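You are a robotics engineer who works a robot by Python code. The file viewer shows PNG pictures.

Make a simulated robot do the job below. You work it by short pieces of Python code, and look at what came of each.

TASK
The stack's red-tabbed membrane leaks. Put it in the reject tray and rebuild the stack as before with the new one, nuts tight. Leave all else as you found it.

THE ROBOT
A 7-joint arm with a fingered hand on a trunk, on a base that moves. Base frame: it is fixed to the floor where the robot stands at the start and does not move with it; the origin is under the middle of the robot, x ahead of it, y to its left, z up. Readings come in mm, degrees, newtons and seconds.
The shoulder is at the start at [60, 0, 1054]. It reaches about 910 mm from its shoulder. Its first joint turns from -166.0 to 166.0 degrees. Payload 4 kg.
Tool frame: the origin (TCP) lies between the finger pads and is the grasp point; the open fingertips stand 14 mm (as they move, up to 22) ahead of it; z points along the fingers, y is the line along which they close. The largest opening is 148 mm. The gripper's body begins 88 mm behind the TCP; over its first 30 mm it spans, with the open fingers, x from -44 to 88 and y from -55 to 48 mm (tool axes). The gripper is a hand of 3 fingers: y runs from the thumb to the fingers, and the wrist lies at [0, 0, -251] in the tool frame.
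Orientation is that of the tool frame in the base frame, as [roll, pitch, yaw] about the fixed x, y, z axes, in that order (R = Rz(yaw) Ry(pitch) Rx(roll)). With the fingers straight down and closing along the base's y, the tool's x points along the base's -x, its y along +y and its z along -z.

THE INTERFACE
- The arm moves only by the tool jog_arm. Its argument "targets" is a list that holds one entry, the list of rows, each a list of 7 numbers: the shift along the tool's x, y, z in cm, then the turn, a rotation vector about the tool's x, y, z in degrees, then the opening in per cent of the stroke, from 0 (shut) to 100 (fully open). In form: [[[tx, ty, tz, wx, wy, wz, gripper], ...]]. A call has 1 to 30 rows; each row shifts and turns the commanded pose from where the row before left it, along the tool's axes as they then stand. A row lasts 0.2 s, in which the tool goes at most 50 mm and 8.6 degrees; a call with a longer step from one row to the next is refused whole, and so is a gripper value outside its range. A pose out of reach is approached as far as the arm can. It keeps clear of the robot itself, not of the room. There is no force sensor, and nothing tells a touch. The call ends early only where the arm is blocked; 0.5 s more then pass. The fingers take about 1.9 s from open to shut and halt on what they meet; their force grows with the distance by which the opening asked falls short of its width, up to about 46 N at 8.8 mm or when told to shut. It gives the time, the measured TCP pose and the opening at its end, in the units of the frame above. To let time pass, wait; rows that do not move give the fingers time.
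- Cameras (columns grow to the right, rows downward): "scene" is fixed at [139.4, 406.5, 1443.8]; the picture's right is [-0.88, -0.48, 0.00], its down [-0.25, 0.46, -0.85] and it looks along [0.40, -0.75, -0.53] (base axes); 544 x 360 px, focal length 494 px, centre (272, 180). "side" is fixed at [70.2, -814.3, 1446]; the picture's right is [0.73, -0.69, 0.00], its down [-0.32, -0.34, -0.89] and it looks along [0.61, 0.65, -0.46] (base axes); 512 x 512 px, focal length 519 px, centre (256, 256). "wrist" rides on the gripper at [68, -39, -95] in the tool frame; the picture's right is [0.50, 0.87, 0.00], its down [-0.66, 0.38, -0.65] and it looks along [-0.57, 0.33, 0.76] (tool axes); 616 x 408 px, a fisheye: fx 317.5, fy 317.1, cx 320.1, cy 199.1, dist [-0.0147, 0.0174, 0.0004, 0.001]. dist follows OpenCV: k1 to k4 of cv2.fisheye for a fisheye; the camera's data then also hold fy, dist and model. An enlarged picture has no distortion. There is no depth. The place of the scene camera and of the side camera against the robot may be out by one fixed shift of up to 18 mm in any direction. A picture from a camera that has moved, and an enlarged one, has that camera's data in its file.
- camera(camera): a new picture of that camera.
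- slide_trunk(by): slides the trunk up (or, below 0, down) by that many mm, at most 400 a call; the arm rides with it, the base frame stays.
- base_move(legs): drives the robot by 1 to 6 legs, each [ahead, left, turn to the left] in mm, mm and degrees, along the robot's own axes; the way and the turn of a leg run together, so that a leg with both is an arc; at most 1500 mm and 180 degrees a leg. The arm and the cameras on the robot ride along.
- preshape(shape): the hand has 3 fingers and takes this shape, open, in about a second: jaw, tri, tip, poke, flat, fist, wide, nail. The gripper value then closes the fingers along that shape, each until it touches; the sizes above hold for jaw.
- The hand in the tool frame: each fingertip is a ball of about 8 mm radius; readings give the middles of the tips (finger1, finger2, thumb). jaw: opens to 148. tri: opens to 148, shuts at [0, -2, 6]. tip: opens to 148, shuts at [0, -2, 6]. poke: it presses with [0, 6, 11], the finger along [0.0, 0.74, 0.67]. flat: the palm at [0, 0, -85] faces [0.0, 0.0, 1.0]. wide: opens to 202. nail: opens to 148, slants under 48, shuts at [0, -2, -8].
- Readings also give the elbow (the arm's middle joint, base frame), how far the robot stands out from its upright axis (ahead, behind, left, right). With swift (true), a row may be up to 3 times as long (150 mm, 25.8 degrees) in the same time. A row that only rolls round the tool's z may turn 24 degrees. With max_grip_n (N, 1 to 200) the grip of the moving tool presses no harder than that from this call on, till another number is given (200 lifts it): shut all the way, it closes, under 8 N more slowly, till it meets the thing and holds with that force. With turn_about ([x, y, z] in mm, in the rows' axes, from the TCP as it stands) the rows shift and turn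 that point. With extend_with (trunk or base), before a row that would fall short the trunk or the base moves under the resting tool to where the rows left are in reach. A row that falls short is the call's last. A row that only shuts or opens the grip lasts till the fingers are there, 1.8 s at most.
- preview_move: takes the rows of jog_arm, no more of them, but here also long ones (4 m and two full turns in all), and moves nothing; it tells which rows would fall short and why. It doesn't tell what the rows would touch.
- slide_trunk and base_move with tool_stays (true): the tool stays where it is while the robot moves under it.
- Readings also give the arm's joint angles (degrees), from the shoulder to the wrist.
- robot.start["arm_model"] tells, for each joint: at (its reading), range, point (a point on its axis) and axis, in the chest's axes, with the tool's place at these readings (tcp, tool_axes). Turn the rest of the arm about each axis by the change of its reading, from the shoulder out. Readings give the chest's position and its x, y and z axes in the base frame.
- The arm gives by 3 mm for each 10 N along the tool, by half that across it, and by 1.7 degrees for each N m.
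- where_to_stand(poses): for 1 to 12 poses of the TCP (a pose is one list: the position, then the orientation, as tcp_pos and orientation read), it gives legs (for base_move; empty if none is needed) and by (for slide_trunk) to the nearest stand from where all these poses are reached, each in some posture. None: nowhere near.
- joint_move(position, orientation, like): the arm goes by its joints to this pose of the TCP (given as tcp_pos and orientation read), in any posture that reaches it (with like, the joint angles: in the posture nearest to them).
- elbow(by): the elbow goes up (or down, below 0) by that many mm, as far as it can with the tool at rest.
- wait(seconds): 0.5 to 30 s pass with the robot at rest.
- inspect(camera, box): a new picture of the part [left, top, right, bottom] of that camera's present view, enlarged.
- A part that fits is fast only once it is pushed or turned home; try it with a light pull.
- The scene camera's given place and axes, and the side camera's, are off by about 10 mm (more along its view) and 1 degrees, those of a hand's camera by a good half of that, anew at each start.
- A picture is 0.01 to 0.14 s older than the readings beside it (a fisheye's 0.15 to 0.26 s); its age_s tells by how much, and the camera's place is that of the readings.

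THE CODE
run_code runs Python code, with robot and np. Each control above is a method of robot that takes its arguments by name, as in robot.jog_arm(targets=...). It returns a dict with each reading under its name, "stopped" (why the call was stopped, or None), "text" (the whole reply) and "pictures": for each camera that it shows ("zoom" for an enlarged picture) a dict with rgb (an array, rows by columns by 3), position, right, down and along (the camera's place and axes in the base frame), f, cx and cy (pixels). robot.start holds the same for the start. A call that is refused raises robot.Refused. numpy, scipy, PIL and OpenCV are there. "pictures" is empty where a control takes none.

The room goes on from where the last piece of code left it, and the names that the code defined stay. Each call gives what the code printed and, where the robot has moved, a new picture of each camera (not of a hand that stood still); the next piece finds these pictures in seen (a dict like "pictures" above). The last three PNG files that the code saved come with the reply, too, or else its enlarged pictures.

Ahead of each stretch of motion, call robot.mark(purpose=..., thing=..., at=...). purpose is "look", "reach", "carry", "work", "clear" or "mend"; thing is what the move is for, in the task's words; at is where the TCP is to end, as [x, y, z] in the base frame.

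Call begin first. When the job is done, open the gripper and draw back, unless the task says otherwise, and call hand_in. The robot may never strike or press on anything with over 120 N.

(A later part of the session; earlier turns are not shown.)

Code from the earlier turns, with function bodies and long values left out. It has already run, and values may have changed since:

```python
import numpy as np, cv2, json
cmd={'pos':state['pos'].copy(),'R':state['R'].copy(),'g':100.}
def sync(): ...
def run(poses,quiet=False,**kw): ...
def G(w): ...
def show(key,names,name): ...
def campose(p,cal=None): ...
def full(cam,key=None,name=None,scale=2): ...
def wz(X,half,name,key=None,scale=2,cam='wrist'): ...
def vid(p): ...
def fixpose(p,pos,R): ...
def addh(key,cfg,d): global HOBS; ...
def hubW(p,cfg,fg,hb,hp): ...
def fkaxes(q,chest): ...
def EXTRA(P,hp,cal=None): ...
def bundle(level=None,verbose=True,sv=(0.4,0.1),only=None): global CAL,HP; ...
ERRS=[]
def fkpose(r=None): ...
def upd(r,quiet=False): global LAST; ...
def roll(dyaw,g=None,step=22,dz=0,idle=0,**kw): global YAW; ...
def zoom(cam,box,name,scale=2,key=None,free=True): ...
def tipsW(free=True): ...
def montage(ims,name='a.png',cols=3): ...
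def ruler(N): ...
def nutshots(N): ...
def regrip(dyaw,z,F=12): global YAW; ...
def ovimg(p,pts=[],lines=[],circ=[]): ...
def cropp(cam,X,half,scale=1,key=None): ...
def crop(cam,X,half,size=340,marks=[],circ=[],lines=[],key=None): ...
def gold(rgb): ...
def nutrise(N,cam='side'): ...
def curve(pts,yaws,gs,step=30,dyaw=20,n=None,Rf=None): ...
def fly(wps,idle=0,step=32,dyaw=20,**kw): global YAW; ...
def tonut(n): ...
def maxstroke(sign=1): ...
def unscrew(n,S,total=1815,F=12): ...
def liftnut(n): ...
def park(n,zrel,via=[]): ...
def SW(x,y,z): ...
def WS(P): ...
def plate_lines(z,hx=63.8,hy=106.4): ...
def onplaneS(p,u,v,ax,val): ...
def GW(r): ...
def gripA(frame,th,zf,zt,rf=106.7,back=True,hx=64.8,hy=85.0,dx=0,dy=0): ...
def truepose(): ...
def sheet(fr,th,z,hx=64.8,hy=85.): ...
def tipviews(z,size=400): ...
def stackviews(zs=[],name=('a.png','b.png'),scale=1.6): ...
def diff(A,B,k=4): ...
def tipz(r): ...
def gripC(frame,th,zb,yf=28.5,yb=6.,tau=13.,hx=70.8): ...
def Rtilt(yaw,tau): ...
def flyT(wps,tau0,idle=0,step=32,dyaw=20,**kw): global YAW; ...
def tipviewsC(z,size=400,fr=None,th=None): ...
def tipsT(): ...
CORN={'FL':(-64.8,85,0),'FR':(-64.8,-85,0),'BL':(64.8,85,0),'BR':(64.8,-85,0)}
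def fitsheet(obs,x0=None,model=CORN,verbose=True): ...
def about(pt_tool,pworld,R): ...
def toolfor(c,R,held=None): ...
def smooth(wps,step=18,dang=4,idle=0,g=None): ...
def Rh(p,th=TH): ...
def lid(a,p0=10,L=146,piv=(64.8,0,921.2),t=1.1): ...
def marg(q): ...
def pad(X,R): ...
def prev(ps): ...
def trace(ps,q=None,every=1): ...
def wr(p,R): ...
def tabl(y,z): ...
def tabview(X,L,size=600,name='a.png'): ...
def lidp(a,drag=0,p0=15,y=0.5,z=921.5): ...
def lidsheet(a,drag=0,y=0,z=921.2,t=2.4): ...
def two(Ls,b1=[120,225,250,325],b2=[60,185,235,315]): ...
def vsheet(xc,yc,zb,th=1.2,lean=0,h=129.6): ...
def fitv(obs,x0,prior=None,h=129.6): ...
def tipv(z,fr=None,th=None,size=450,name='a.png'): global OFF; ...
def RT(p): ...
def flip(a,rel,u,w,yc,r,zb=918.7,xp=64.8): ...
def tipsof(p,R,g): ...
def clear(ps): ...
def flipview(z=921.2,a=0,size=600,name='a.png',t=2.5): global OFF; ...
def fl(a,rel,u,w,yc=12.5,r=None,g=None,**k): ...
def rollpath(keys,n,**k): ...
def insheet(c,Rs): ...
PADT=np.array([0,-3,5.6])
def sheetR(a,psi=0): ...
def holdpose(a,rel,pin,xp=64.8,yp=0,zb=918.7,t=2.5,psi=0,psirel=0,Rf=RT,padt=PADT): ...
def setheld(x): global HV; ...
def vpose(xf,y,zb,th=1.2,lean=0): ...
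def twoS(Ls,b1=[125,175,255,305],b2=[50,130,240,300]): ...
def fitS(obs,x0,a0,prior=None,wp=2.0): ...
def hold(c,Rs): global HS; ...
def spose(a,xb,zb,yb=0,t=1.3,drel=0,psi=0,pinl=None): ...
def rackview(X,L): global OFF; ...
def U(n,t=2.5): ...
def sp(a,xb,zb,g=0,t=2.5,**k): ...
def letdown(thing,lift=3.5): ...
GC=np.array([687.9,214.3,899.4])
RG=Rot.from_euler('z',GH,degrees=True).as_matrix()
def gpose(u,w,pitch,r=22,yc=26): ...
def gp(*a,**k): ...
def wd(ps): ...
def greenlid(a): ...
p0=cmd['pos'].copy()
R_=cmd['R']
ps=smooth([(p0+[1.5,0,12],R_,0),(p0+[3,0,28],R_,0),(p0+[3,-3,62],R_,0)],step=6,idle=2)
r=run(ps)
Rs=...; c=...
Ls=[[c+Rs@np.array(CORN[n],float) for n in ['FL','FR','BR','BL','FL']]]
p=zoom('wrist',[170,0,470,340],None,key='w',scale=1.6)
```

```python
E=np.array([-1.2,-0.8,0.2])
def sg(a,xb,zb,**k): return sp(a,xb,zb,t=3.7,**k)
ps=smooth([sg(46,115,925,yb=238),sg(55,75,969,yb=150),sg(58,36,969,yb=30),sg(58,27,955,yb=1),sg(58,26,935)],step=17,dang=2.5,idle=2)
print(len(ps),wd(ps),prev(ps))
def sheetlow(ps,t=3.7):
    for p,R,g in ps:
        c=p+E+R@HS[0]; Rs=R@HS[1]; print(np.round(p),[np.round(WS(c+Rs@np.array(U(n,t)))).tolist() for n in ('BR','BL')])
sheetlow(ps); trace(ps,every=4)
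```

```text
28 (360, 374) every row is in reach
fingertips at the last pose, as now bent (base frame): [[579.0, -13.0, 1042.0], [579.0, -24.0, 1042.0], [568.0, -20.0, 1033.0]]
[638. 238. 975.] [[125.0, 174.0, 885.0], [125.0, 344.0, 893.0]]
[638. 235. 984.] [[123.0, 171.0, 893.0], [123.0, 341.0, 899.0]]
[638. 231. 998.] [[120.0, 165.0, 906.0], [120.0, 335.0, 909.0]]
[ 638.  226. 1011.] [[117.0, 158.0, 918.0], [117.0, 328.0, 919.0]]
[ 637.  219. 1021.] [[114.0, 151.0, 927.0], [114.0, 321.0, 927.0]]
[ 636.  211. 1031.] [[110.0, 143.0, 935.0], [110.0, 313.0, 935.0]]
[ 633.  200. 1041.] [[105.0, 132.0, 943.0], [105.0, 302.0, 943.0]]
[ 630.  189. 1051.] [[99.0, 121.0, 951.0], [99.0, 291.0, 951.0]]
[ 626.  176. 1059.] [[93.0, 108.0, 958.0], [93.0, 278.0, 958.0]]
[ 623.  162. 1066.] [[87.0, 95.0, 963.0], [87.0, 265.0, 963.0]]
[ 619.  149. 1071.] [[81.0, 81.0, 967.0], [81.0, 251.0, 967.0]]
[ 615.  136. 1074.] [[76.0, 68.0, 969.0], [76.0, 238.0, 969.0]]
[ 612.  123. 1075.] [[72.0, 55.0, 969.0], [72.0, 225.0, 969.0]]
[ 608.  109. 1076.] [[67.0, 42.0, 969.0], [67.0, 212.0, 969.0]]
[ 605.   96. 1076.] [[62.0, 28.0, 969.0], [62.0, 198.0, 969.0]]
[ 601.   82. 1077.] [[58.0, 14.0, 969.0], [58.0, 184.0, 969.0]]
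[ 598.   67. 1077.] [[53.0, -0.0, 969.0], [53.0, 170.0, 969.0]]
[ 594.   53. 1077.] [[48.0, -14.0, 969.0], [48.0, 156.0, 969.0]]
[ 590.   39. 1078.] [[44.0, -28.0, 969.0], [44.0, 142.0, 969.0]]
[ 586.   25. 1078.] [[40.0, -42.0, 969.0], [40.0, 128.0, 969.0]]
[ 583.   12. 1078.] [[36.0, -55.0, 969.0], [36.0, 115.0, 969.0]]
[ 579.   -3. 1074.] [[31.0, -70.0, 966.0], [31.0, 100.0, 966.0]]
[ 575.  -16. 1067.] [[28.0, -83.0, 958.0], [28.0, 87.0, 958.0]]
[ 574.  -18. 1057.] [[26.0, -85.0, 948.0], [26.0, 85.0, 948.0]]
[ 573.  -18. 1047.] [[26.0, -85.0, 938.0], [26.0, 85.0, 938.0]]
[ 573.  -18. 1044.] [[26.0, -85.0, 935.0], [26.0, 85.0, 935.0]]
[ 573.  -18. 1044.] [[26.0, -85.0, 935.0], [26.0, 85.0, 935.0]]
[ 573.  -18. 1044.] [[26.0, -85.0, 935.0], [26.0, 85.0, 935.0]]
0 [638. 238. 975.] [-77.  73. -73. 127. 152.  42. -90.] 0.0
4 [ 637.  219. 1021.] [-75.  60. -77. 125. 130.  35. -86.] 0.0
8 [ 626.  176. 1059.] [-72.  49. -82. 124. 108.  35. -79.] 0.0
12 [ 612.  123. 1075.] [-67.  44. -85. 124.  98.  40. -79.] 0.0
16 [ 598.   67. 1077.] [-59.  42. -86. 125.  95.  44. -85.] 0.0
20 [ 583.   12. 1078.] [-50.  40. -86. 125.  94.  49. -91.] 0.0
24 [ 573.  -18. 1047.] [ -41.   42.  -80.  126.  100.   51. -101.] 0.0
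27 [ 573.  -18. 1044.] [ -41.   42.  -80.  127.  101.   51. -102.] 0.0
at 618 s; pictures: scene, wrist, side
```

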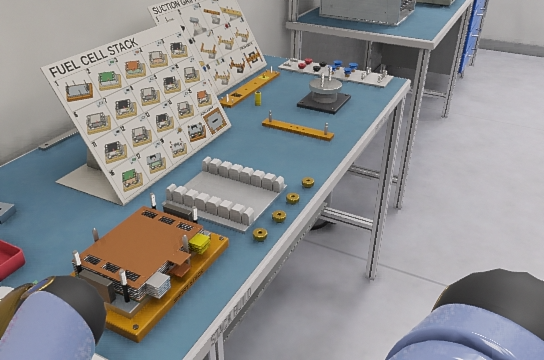

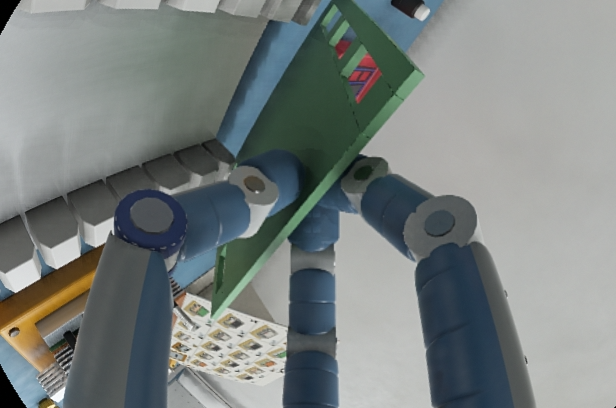

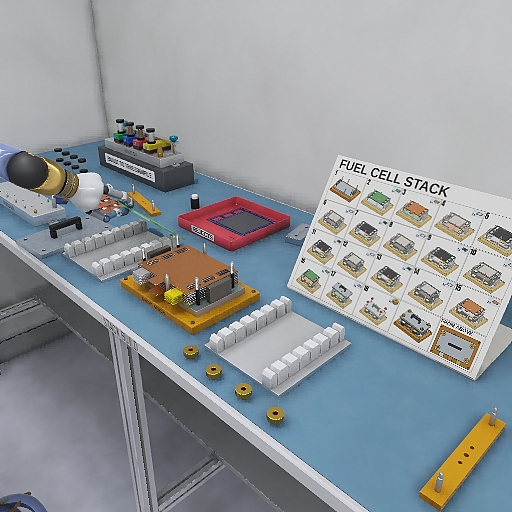

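```python
ps=smooth([sg(46,115,925,yb=238),sg(55,75,970,yb=150),sg(58,36,970,yb=30),sg(58,26,957,yb=1),sg(58,25,941)],step=17,dang=2.5,idle=2)
r=run(ps); print(r['fingertips'])
def heldL():
    tp=truepose(); c=tp+cmd['R']@HS[0]; Rs=cmd['R']@HS[1]
    return c,Rs,[[c+Rs@np.array(CORN[n],float) for n in ['FL','FR','BR','BL','FL']]]
c,Rs,Ls=heldL()
twoS(Ls,[130,180,255,305],[60,130,240,300])
```

```text
t 623.8 cmd [ 572.3  -18.  1049.9] err [-2.4 -1.7 -0.3] [-0.1 -0.   0. ] fkerr [-1.9 -1.9 -0.3] w 3.9 r [ 6.   6.2 10.5] z [4.5 6.  6.1] q [-40.8, 39.7, -79.0, 127.0, 99.6, 49.6, -102.4] 
[[4.7, 3.8, 4.5], [-5.1, 3.5, 6.0], [0.5, -10.5, 6.1]]
at 624 s; pictures: scene, wrist, side, a.png, b.png
```

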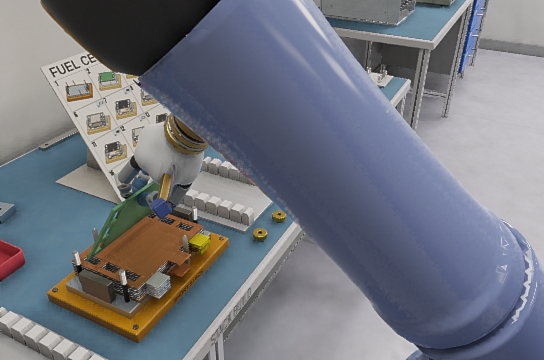

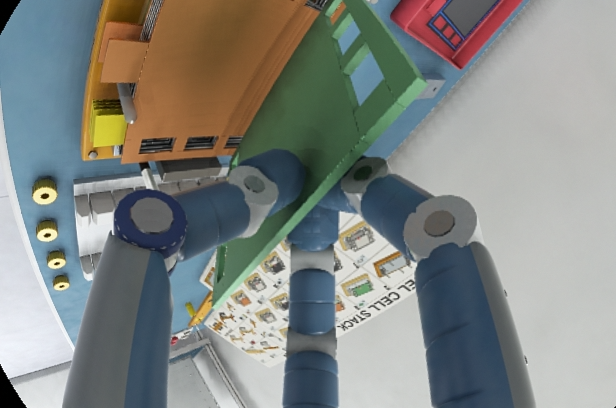

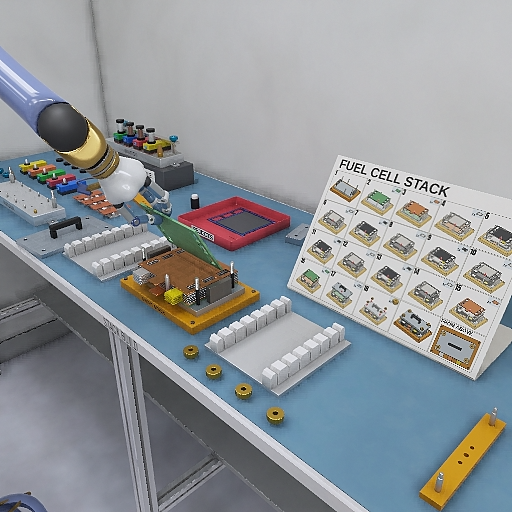

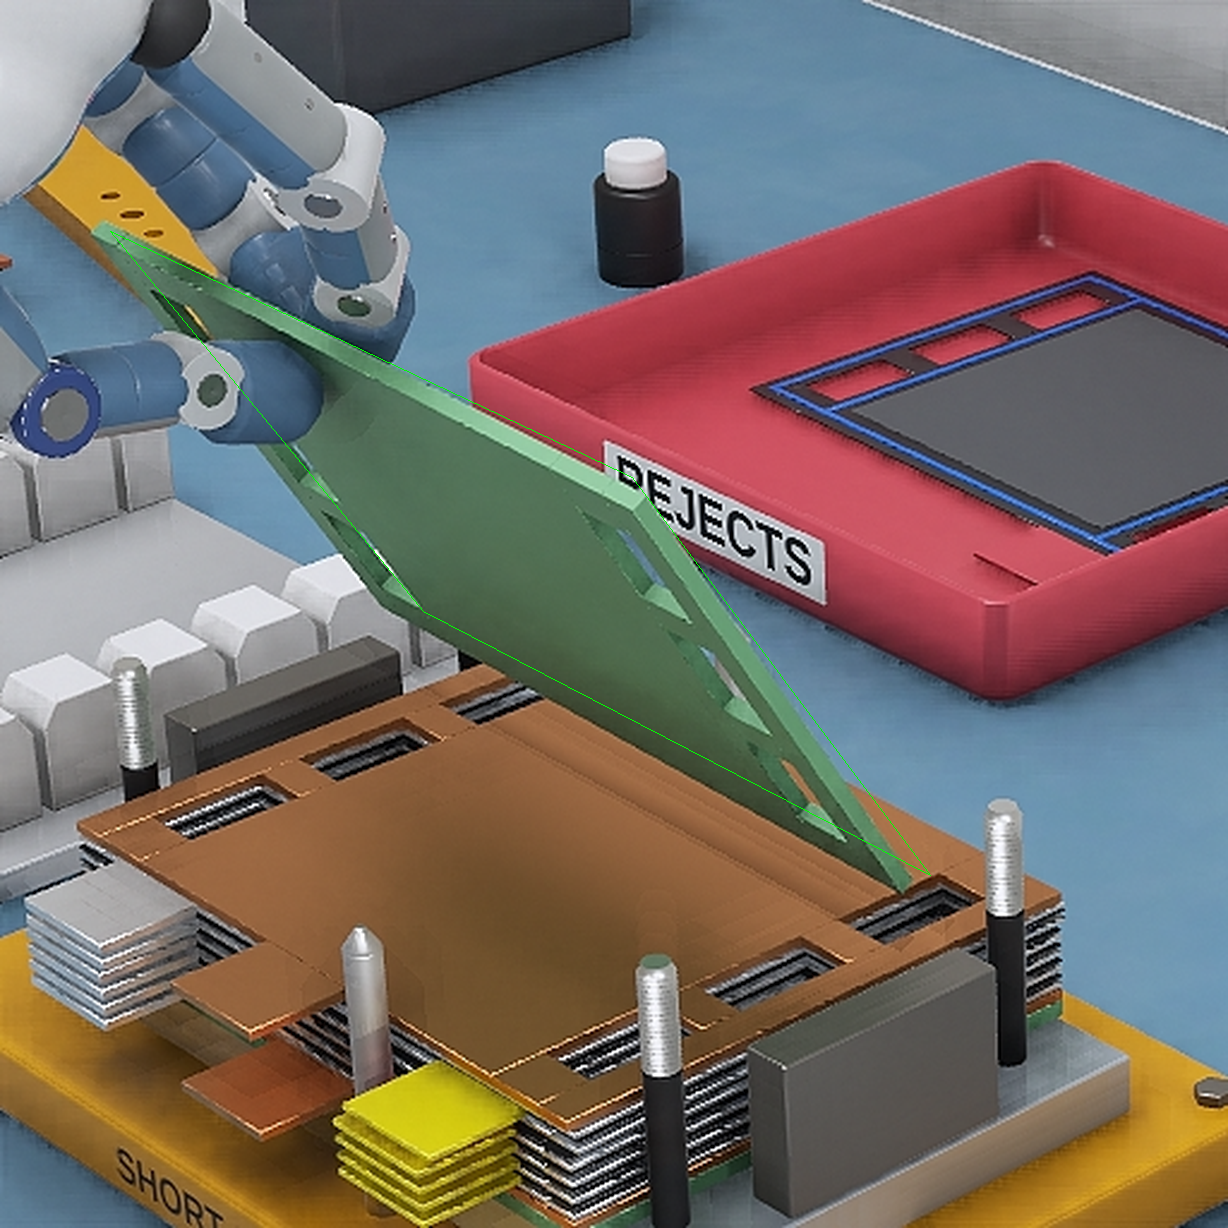

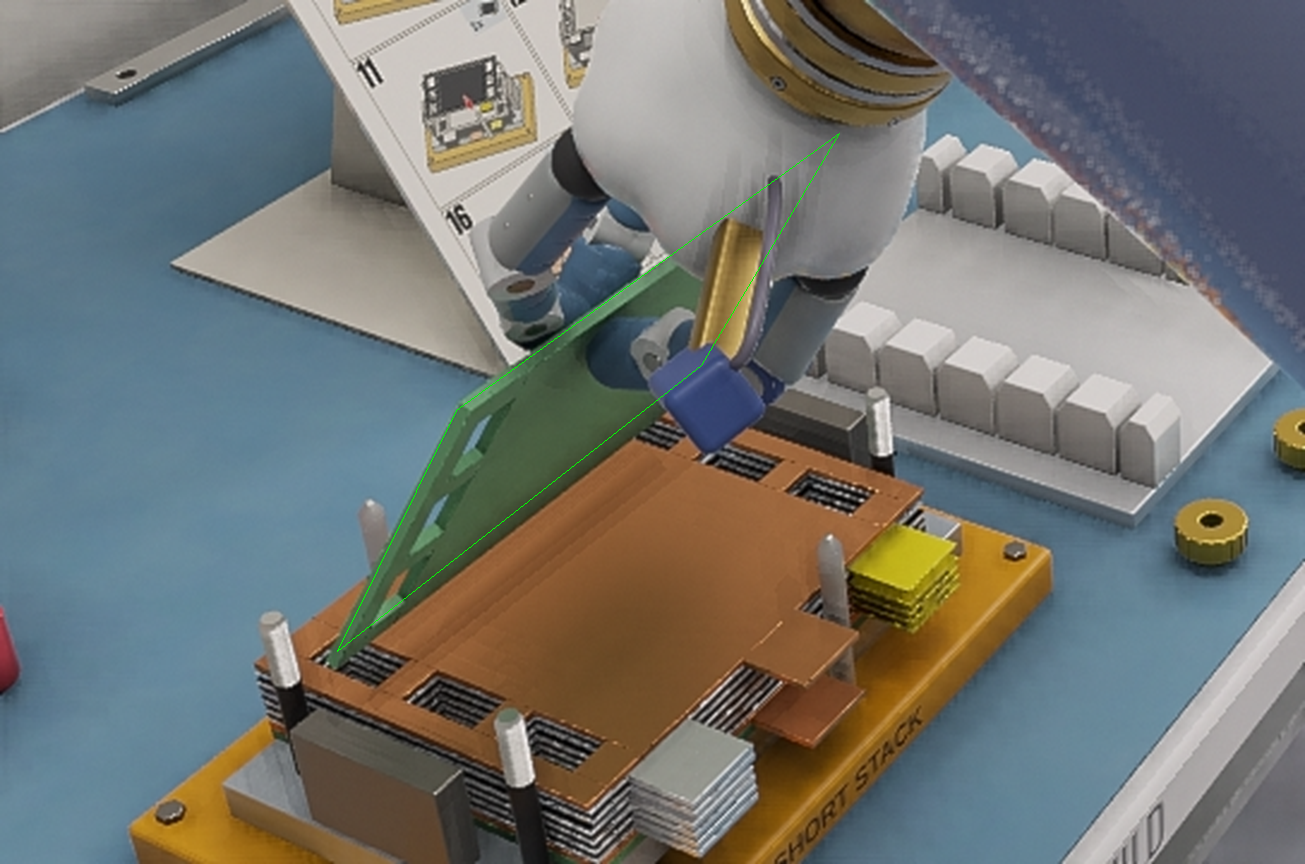

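```python
T=3.7
c,Rs=fitS([('t','FL',107,221),('t',U('FL',T),92,233),('t','FR',648,496),('t',U('FR',T),635,510),('t','BR',912,877),('t',U('BR',T),903,891),('t',U('BL',T),388,607),('t2','FL',455,405),('t2',U('FL',T),470,414),('t2','BL',327,659),('t2',U('BL',T),337,669)],c,58)
hold(c,Rs)
Ls=[[c+Rs@np.array(CORN[n],float) for n in ['FL','FR','BR','BL','FL']],[c+Rs@np.array(U(n,T),float) for n in ['FL','FR','BR','BL','FL']]]
ovimg('t',lines=Ls).save('a.png'); ovimg('t2',lines=Ls).save('b.png')
```

```text
roll,pitch,yaw [ 4.64 58.3   5.41] rms 2.4
{'FL': [-42.6, 83.8, 1055.2], 'FR': [-38.3, -86.0, 1048.0], 'BL': [25.2, 90.2, 944.9], 'BR': [29.5, -79.6, 937.7]}
pinch in sheet [-54.6  25.1  -1.2] rel [-2.3 -8.1 -5.1] E [-2.1 -2.2 -0.3]
at 624 s; pictures: a.png, b.png
```

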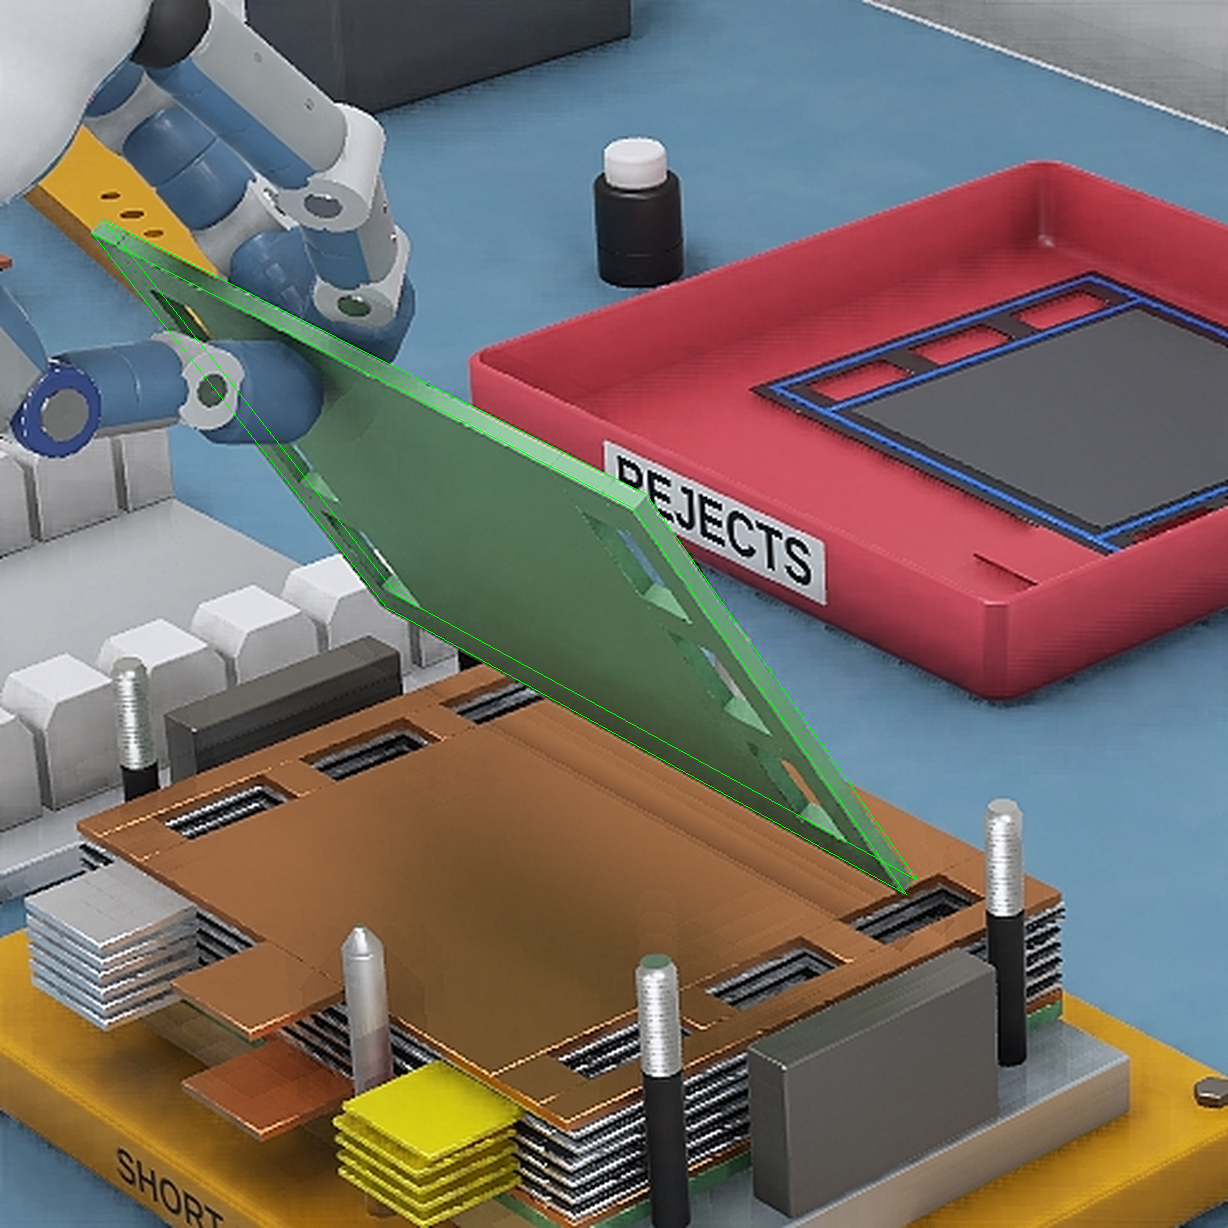

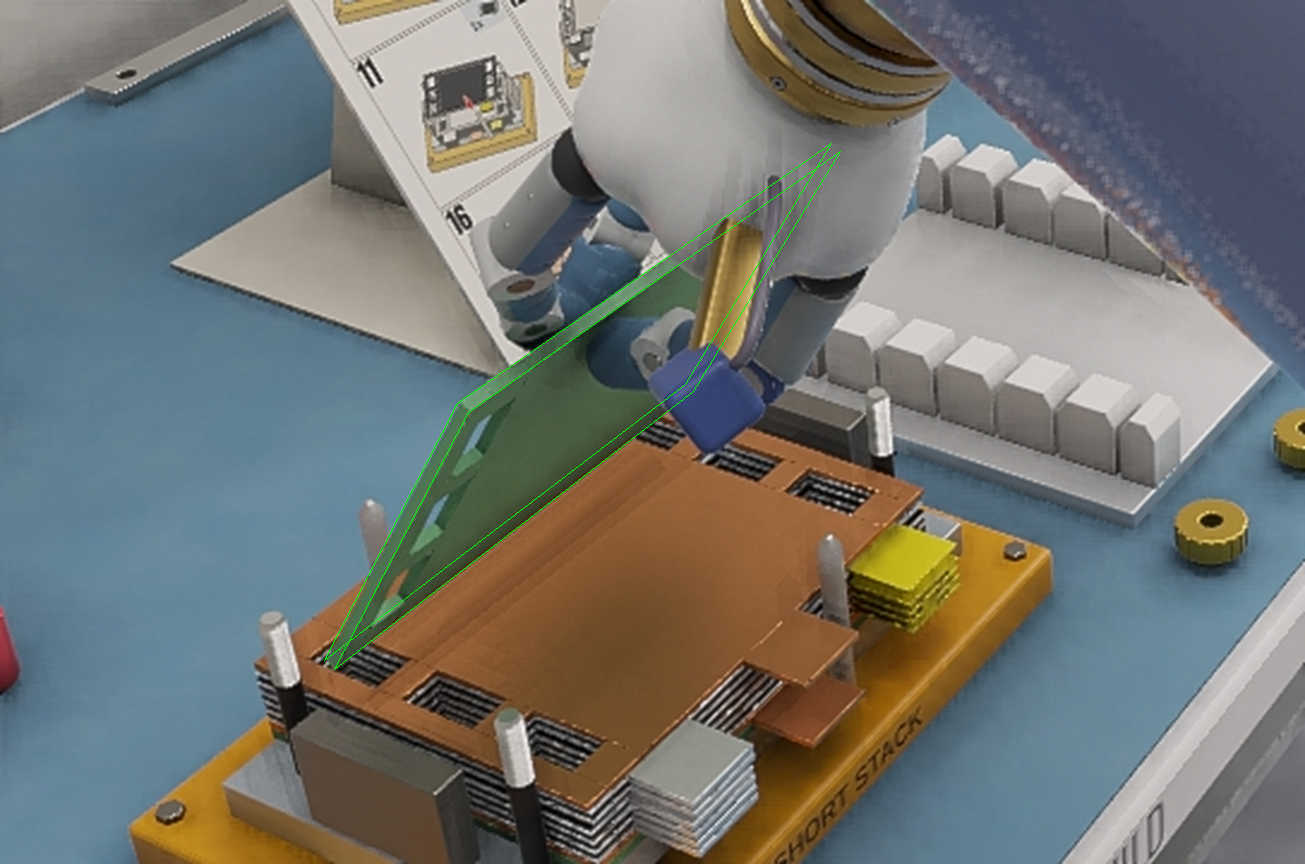

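```python
E=np.array([-1.8,-1.8,0.0])
ps=smooth([sg(57,29,932,yb=0),sg(55,34,924.6,yb=-0.7)],step=7,dang=2,idle=2)
print(len(ps)); r=run(ps); print(r['fingertips'])
c,Rs,Ls=heldL(); Ls.append([c+Rs@np.array(U(n,T),float) for n in ['FL','FR','BR','BL','FL']])
twoS(Ls,[130,180,255,305],[60,150,220,300])
```

```text
7
t 625.3 cmd [ 576.1  -18.1 1029.9] err [-0.9 -1.  -0.3] [-0.1  0.2 -0.1] fkerr [-0.7 -1.4 -0.5] w 3.9 r [ 6.   6.2 11.5] z [4.5 6.  5. ] q [-40.8, 43.1, -76.1, 130.2, 112.3, 48.5, -110.9] 
[[4.7, 3.8, 4.5], [-5.1, 3.5, 6.0], [-0.1, -11.5, 5.0]]
at 625 s; pictures: scene, wrist, side, a.png, b.png
```

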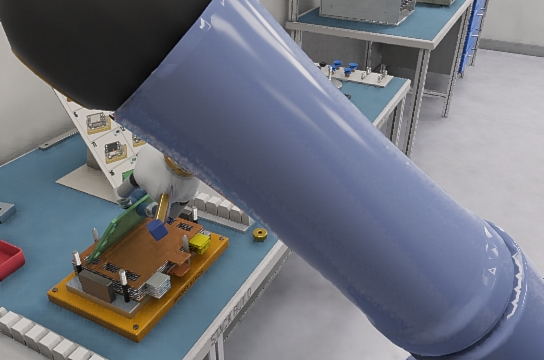

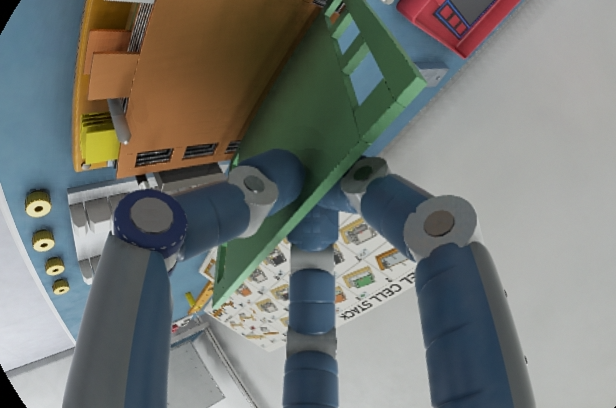

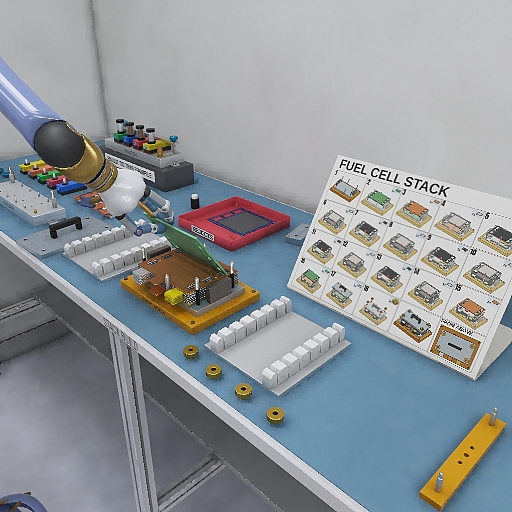

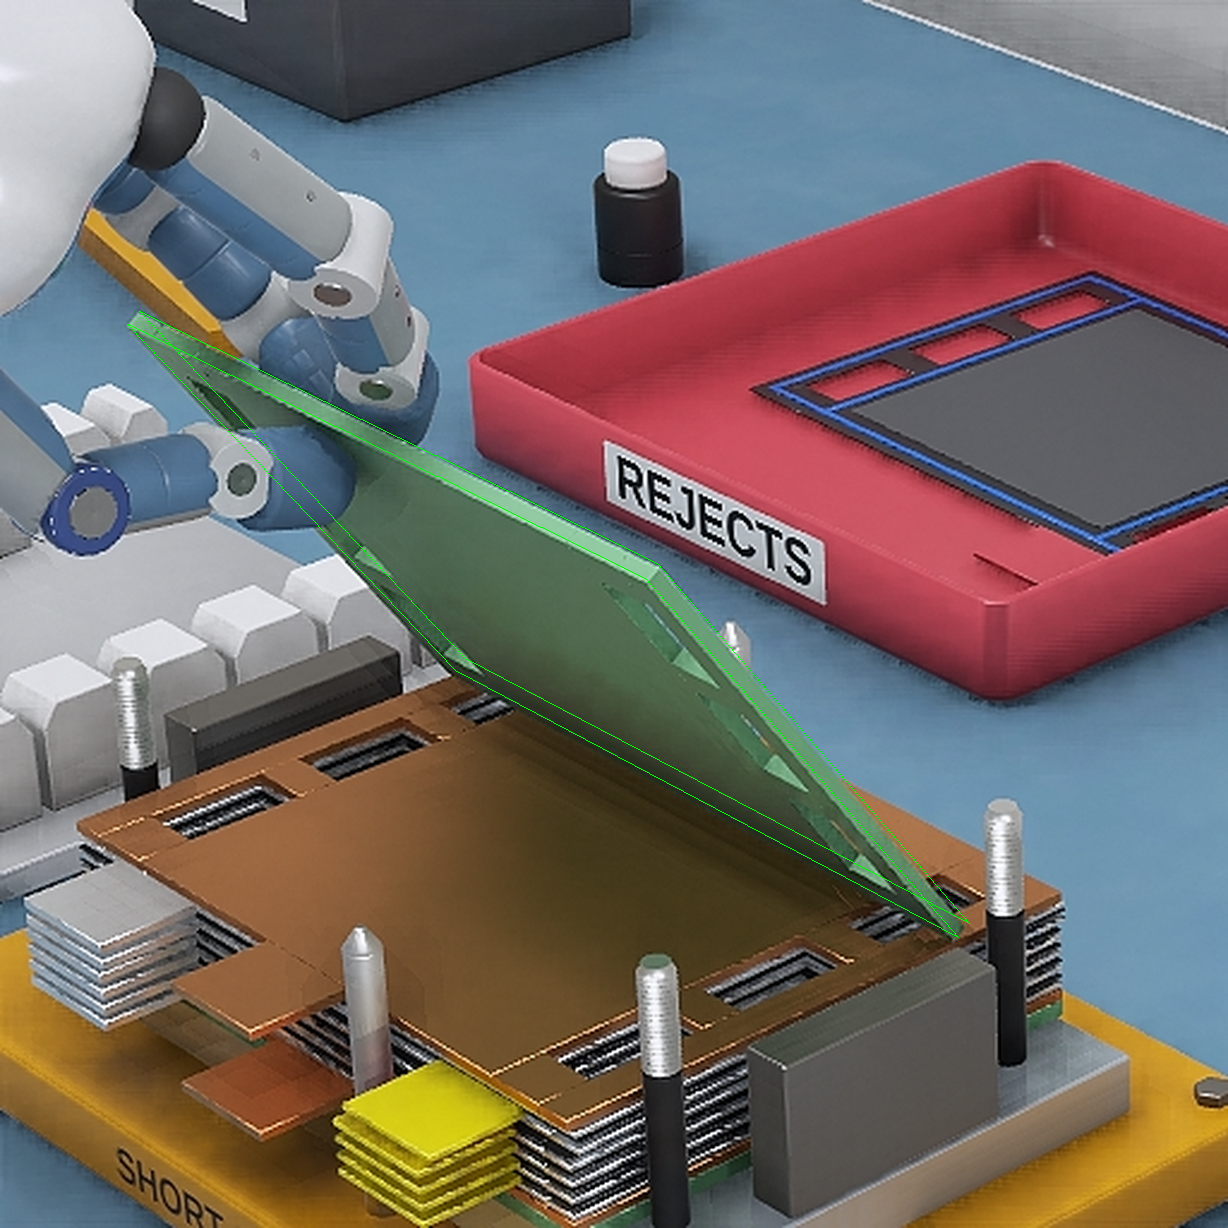

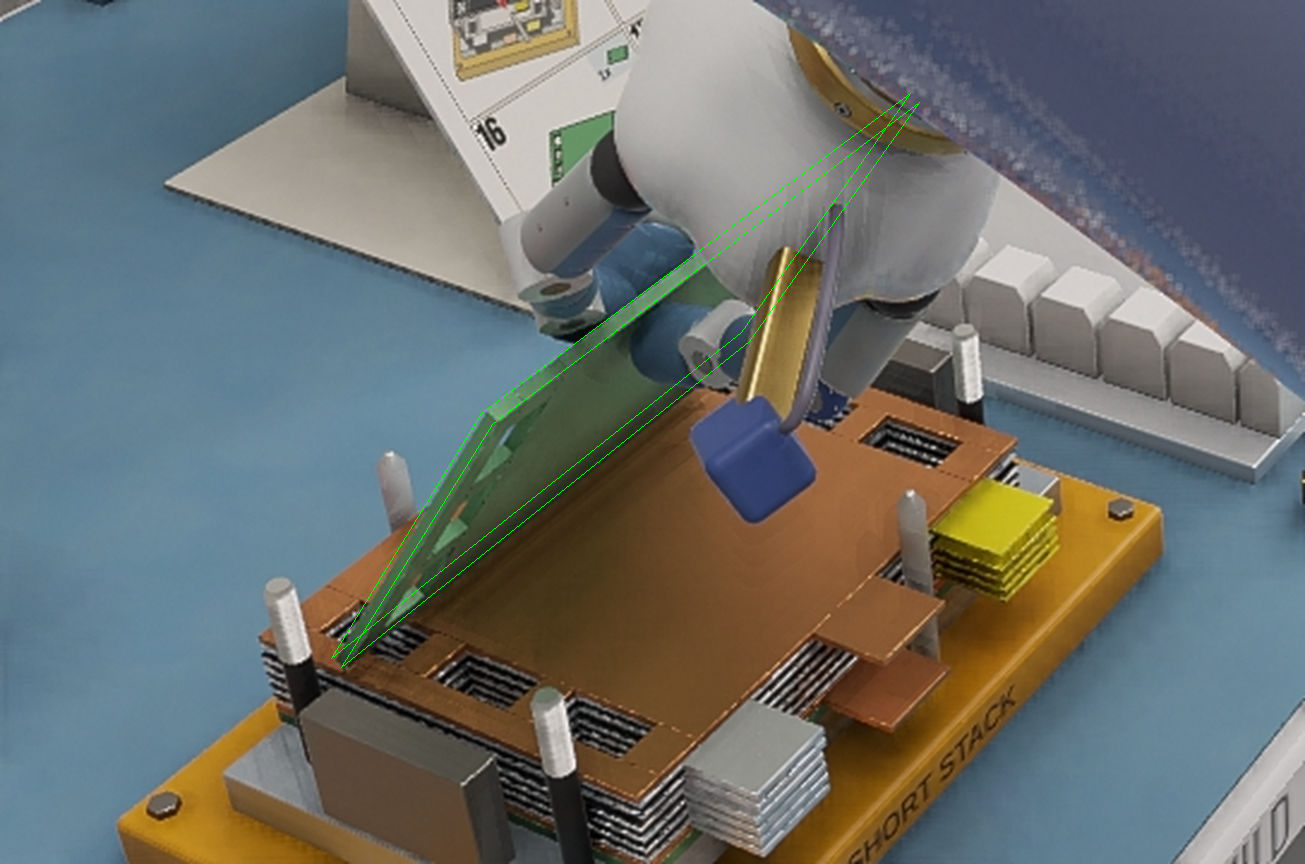

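```python
c,Rs=fitS([('t','FL',140,311),('t',U('FL',T),128,326),('t','FR',660,568),('t',U('FR',T),649,583),('t','BR',962,921),('t',U('BR',T),955,937),('t',U('BL',T),452,671),('t2','FL',484,411),('t2',U('FL',T),497,424),('t2','BL',334,658),('t2',U('BL',T),343,668)],c,55)
hold(c,Rs); E=truepose()-cmd['pos']
ps=smooth([sg(53,40,926.5,yb=-0.4),sg(50,48,926.5,yb=-0.4),sg(45,58,925.5,yb=-0.2),sg(40,61.5,923.8)],step=4.5,dang=1.6,idle=2)
print(len(ps),wd(ps),prev(ps)); sheetlow(ps)
```

```text
roll,pitch,yaw [ 0.53 55.08  0.65] rms 2.1
{'FL': [-36.9, 84.0, 1033.4], 'FR': [-36.3, -86.0, 1032.5], 'BL': [37.3, 84.8, 927.2], 'BR': [37.9, -85.2, 926.3]}
pinch in sheet [-54.1  25.6  -0.9] rel [-2.3 -8.2 -5.5] E [-0.7 -1.6  0. ]
15 (301, 343) every row is in reach
fingertips at the last pose, as now bent (base frame): [[583.0, -13.0, 1008.0], [584.0, -23.0, 1008.0], [575.0, -19.0, 996.0]]
[ 576.  -18. 1030.] [[36.0, -85.0, 925.0], [35.0, 85.0, 925.0]]
[ 577.  -18. 1030.] [[38.0, -85.0, 926.0], [37.0, 85.0, 926.0]]
[ 578.  -17. 1029.] [[41.0, -85.0, 927.0], [41.0, 85.0, 927.0]]
[ 580.  -17. 1027.] [[45.0, -85.0, 927.0], [45.0, 85.0, 927.0]]
[ 581.  -17. 1025.] [[49.0, -85.0, 926.0], [49.0, 85.0, 926.0]]
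[ 581.  -17. 1023.] [[52.0, -85.0, 926.0], [52.0, 85.0, 926.0]]
[ 582.  -17. 1020.] [[55.0, -85.0, 926.0], [55.0, 85.0, 926.0]]
[ 582.  -17. 1018.] [[57.0, -85.0, 926.0], [57.0, 85.0, 926.0]]
[ 582.  -17. 1015.] [[59.0, -85.0, 925.0], [59.0, 85.0, 925.0]]
[ 581.  -17. 1013.] [[61.0, -85.0, 925.0], [61.0, 85.0, 925.0]]
[ 580.  -17. 1010.] [[61.0, -85.0, 924.0], [61.0, 85.0, 924.0]]
[ 578.  -17. 1008.] [[61.0, -85.0, 924.0], [61.0, 85.0, 924.0]]
[ 578.  -17. 1008.] [[62.0, -85.0, 924.0], [62.0, 85.0, 924.0]]
[ 578.  -17. 1008.] [[62.0, -85.0, 924.0], [62.0, 85.0, 924.0]]
[ 578.  -17. 1008.] [[62.0, -85.0, 924.0], [62.0, 85.0, 924.0]]
at 625 s; pictures: scene, wrist, side
```

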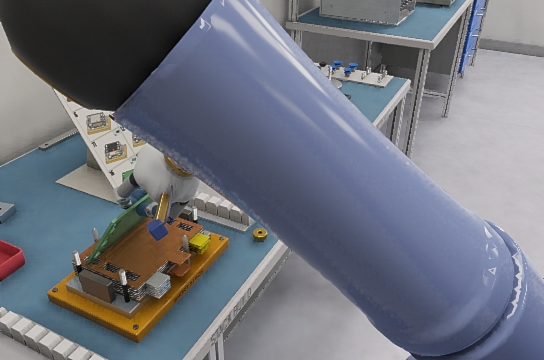

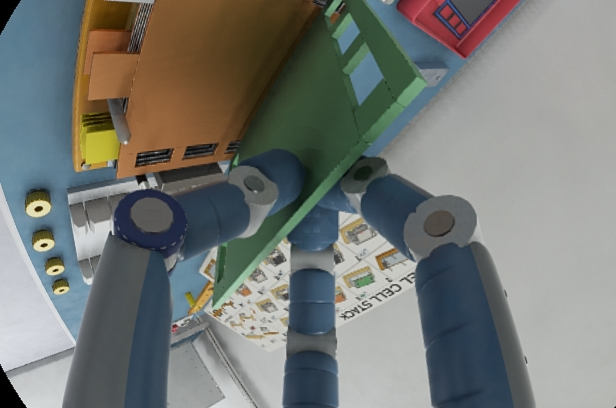

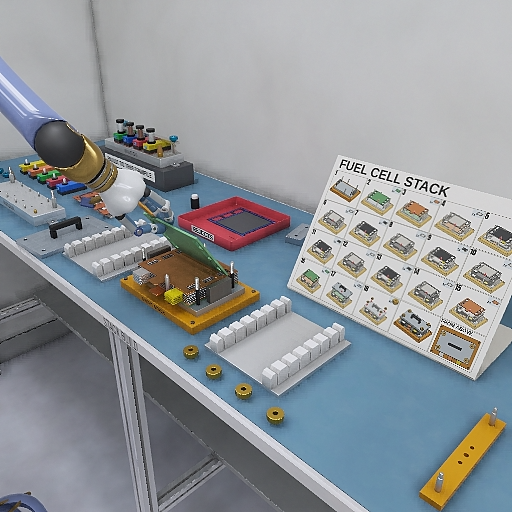

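```python
ps=smooth([sg(53,40,926.5,yb=-0.2),sg(50,48,926.5,yb=-0.2),sg(45,58,925.5,yb=-0.1),sg(40,61.3,924.0),sg(35,61.8,923.5,drel=5.5)],step=4.5,dang=1.6,idle=2)
r=run(ps); print(r['fingertips'], truepose()-cmd['pos'])
twoS([lidsheet(35,3,z=923.6,t=3.7)],[130,190,255,310],[60,160,220,300])
```

```text
t 629.1 cmd [571.9 -17.1 999.5] err [-4.3 -5.5  2.3] [-0.3 -0.3 -0.4] fkerr [-4.4 -5.3  3. ] w 4.8 r [6.8 9.  8.8] z [5.1 6.  3.3] q [-34.9, 53.0, -67.9, 140.1, 144.4, 68.0, -131.8] 
[[5.2, 4.4, 5.1], [-6.6, 6.1, 6.0], [-0.5, -8.8, 3.3]] [-4.4  -5.16  2.69]
at 629 s; pictures: scene, wrist, side, a.png, b.png
```

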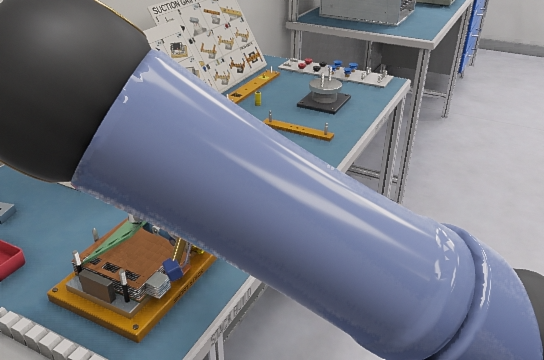

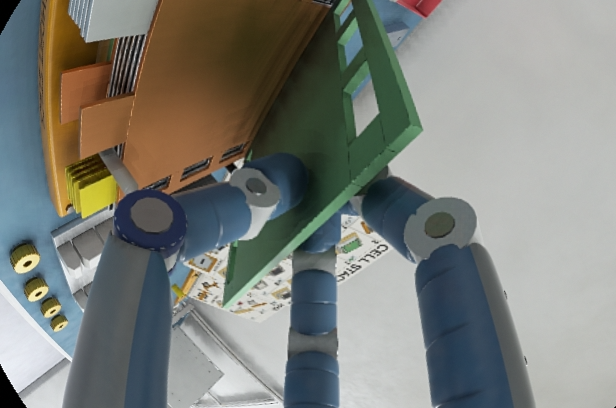

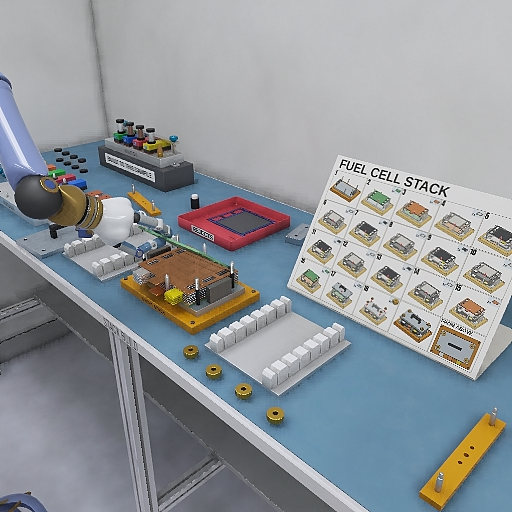

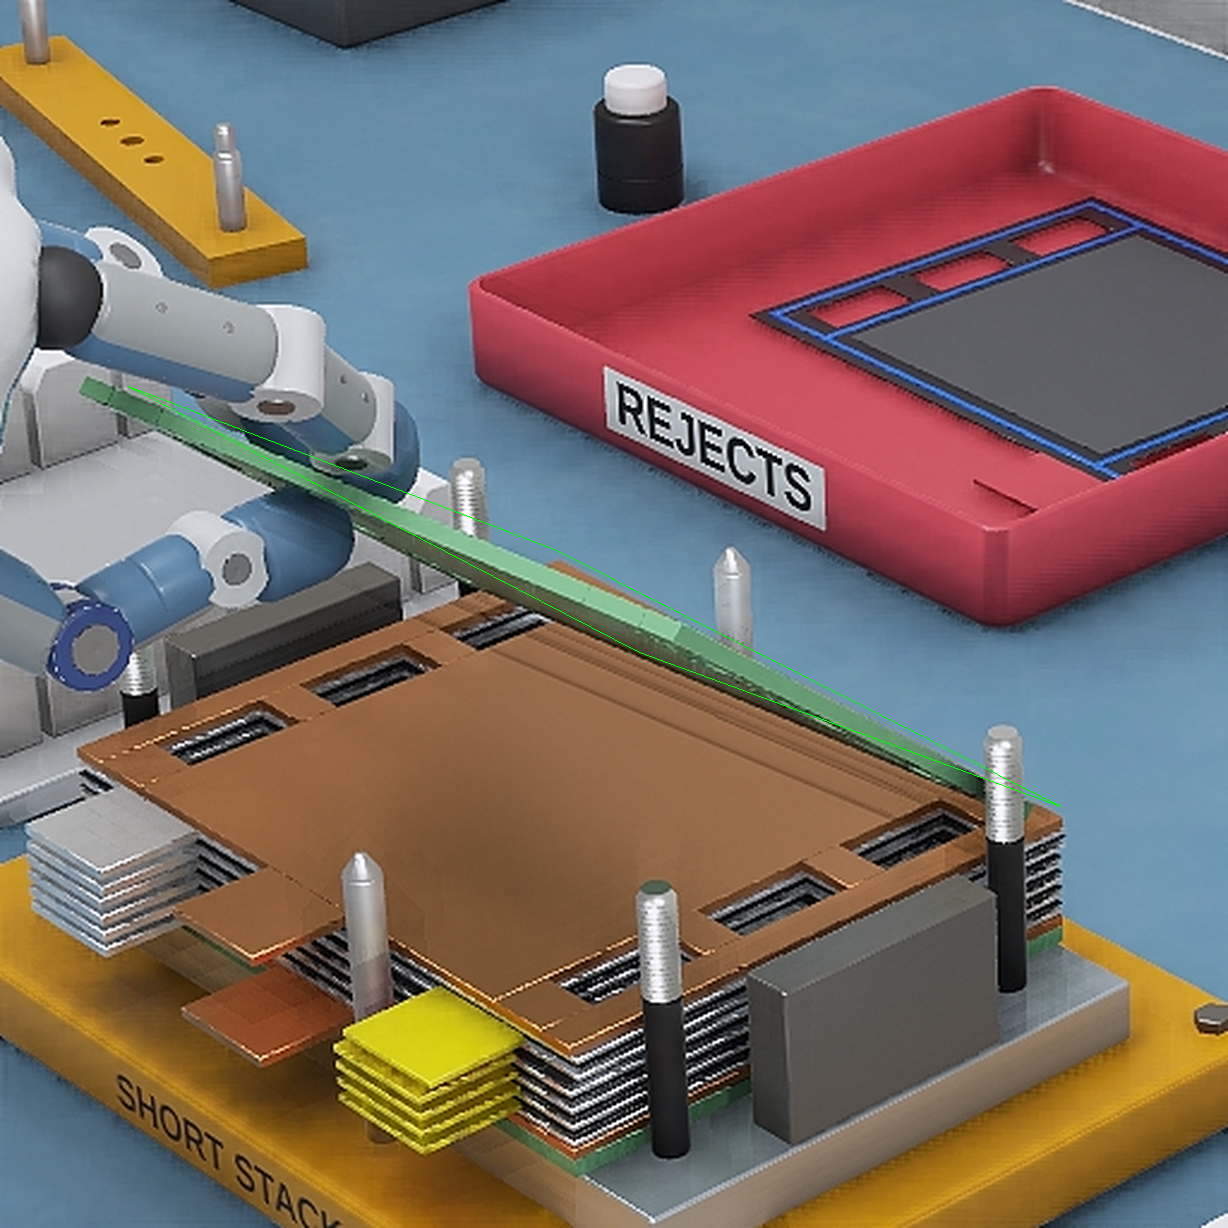

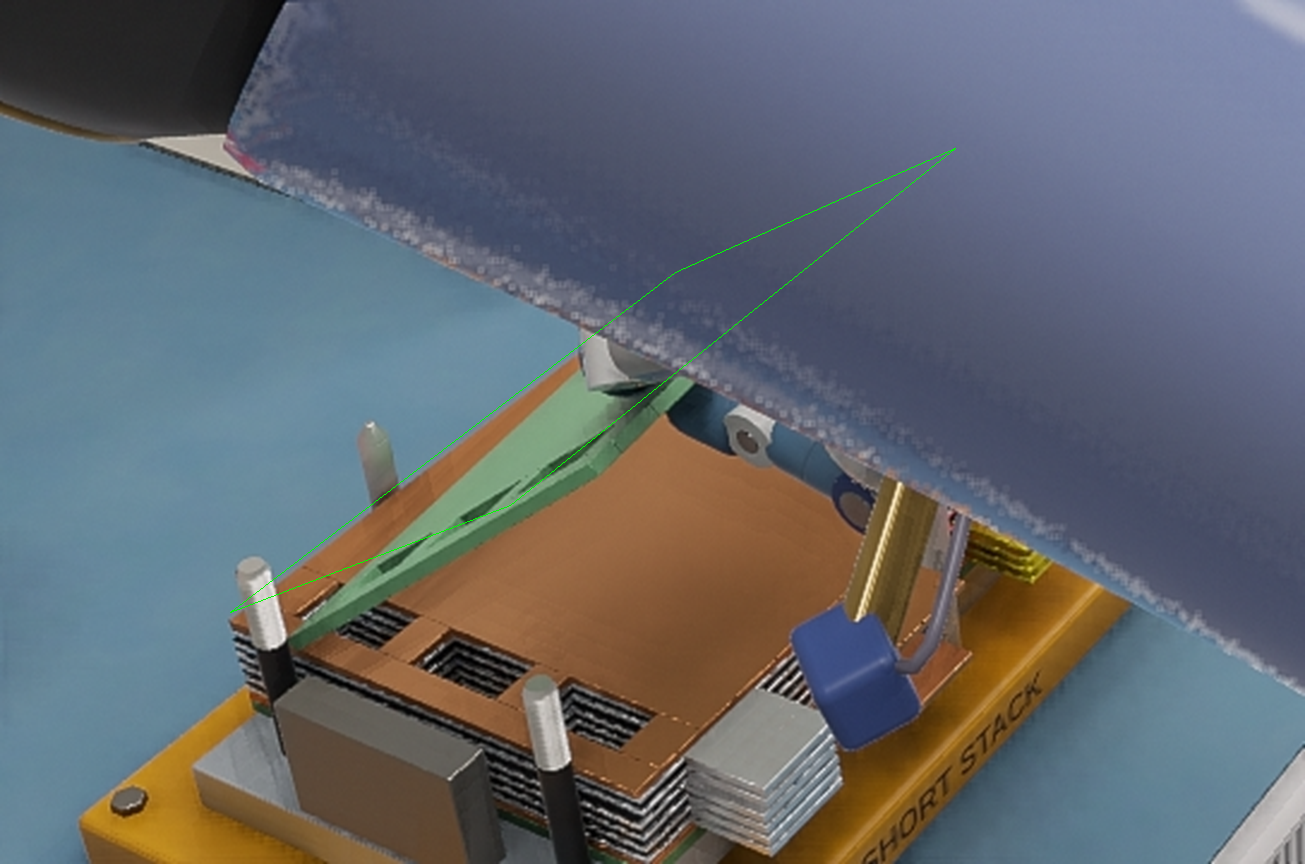

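```python
c,Rs=fitS([('t','FL',88,376),('t',U('FL',T),79,392),('t','FR',683,624),('t',U('FR',T),674,641),('t','BR',1034,806),('t',U('BR',T),1027,820),('t2','FL',590,456),('t2',U('FL',T),600,471),('t2',U('BL',T),293,652)],SW(5,0,965),35)
HS0=HS; hold(c,Rs); print(np.round(np.array(ERRS[-4:]),1))
Ls=[[c+Rs@np.array(CORN[n],float) for n in ['FL','FR','BR','BL','FL']],[c+Rs@np.array(U(n,T),float) for n in ['FL','FR','BR','BL','FL']]]
OFF=truepose()-cmd['pos']
montage([crop('scene',SW(45,85,926),14,600,lines=Ls),crop('side',SW(50,-85,926),14,600,lines=Ls),crop('side',SW(45,85,926),14,600,lines=Ls)],'a.png')
p=zoom('wrist',[170,0,470,340],None,key='w',scale=1.6); ovimg(p,lines=Ls).save('b.png')
```

```text
roll,pitch,yaw [ 1.57 39.51  7.64] rms 2.1
{'FL': [-58.0, 74.8, 1012.4], 'FR': [-38.4, -94.0, 1008.8], 'BL': [41.1, 88.1, 930.0], 'BR': [60.7, -80.7, 926.4]}
pinch in sheet [-44.7  29.9  -2.3] rel [  0.6  -7.  -11.5] E [-4.4 -5.2  2.7]
[[-1.1 -0.1  0.5  0.1  0.1  0.1]
 [-2.4 -1.7 -0.3 -0.1 -0.   0. ]
 [-0.9 -1.  -0.3 -0.1  0.2 -0.1]
 [-4.3 -5.5  2.3 -0.3 -0.3 -0.4]]
at 629 s; pictures: a.png, b.png
```

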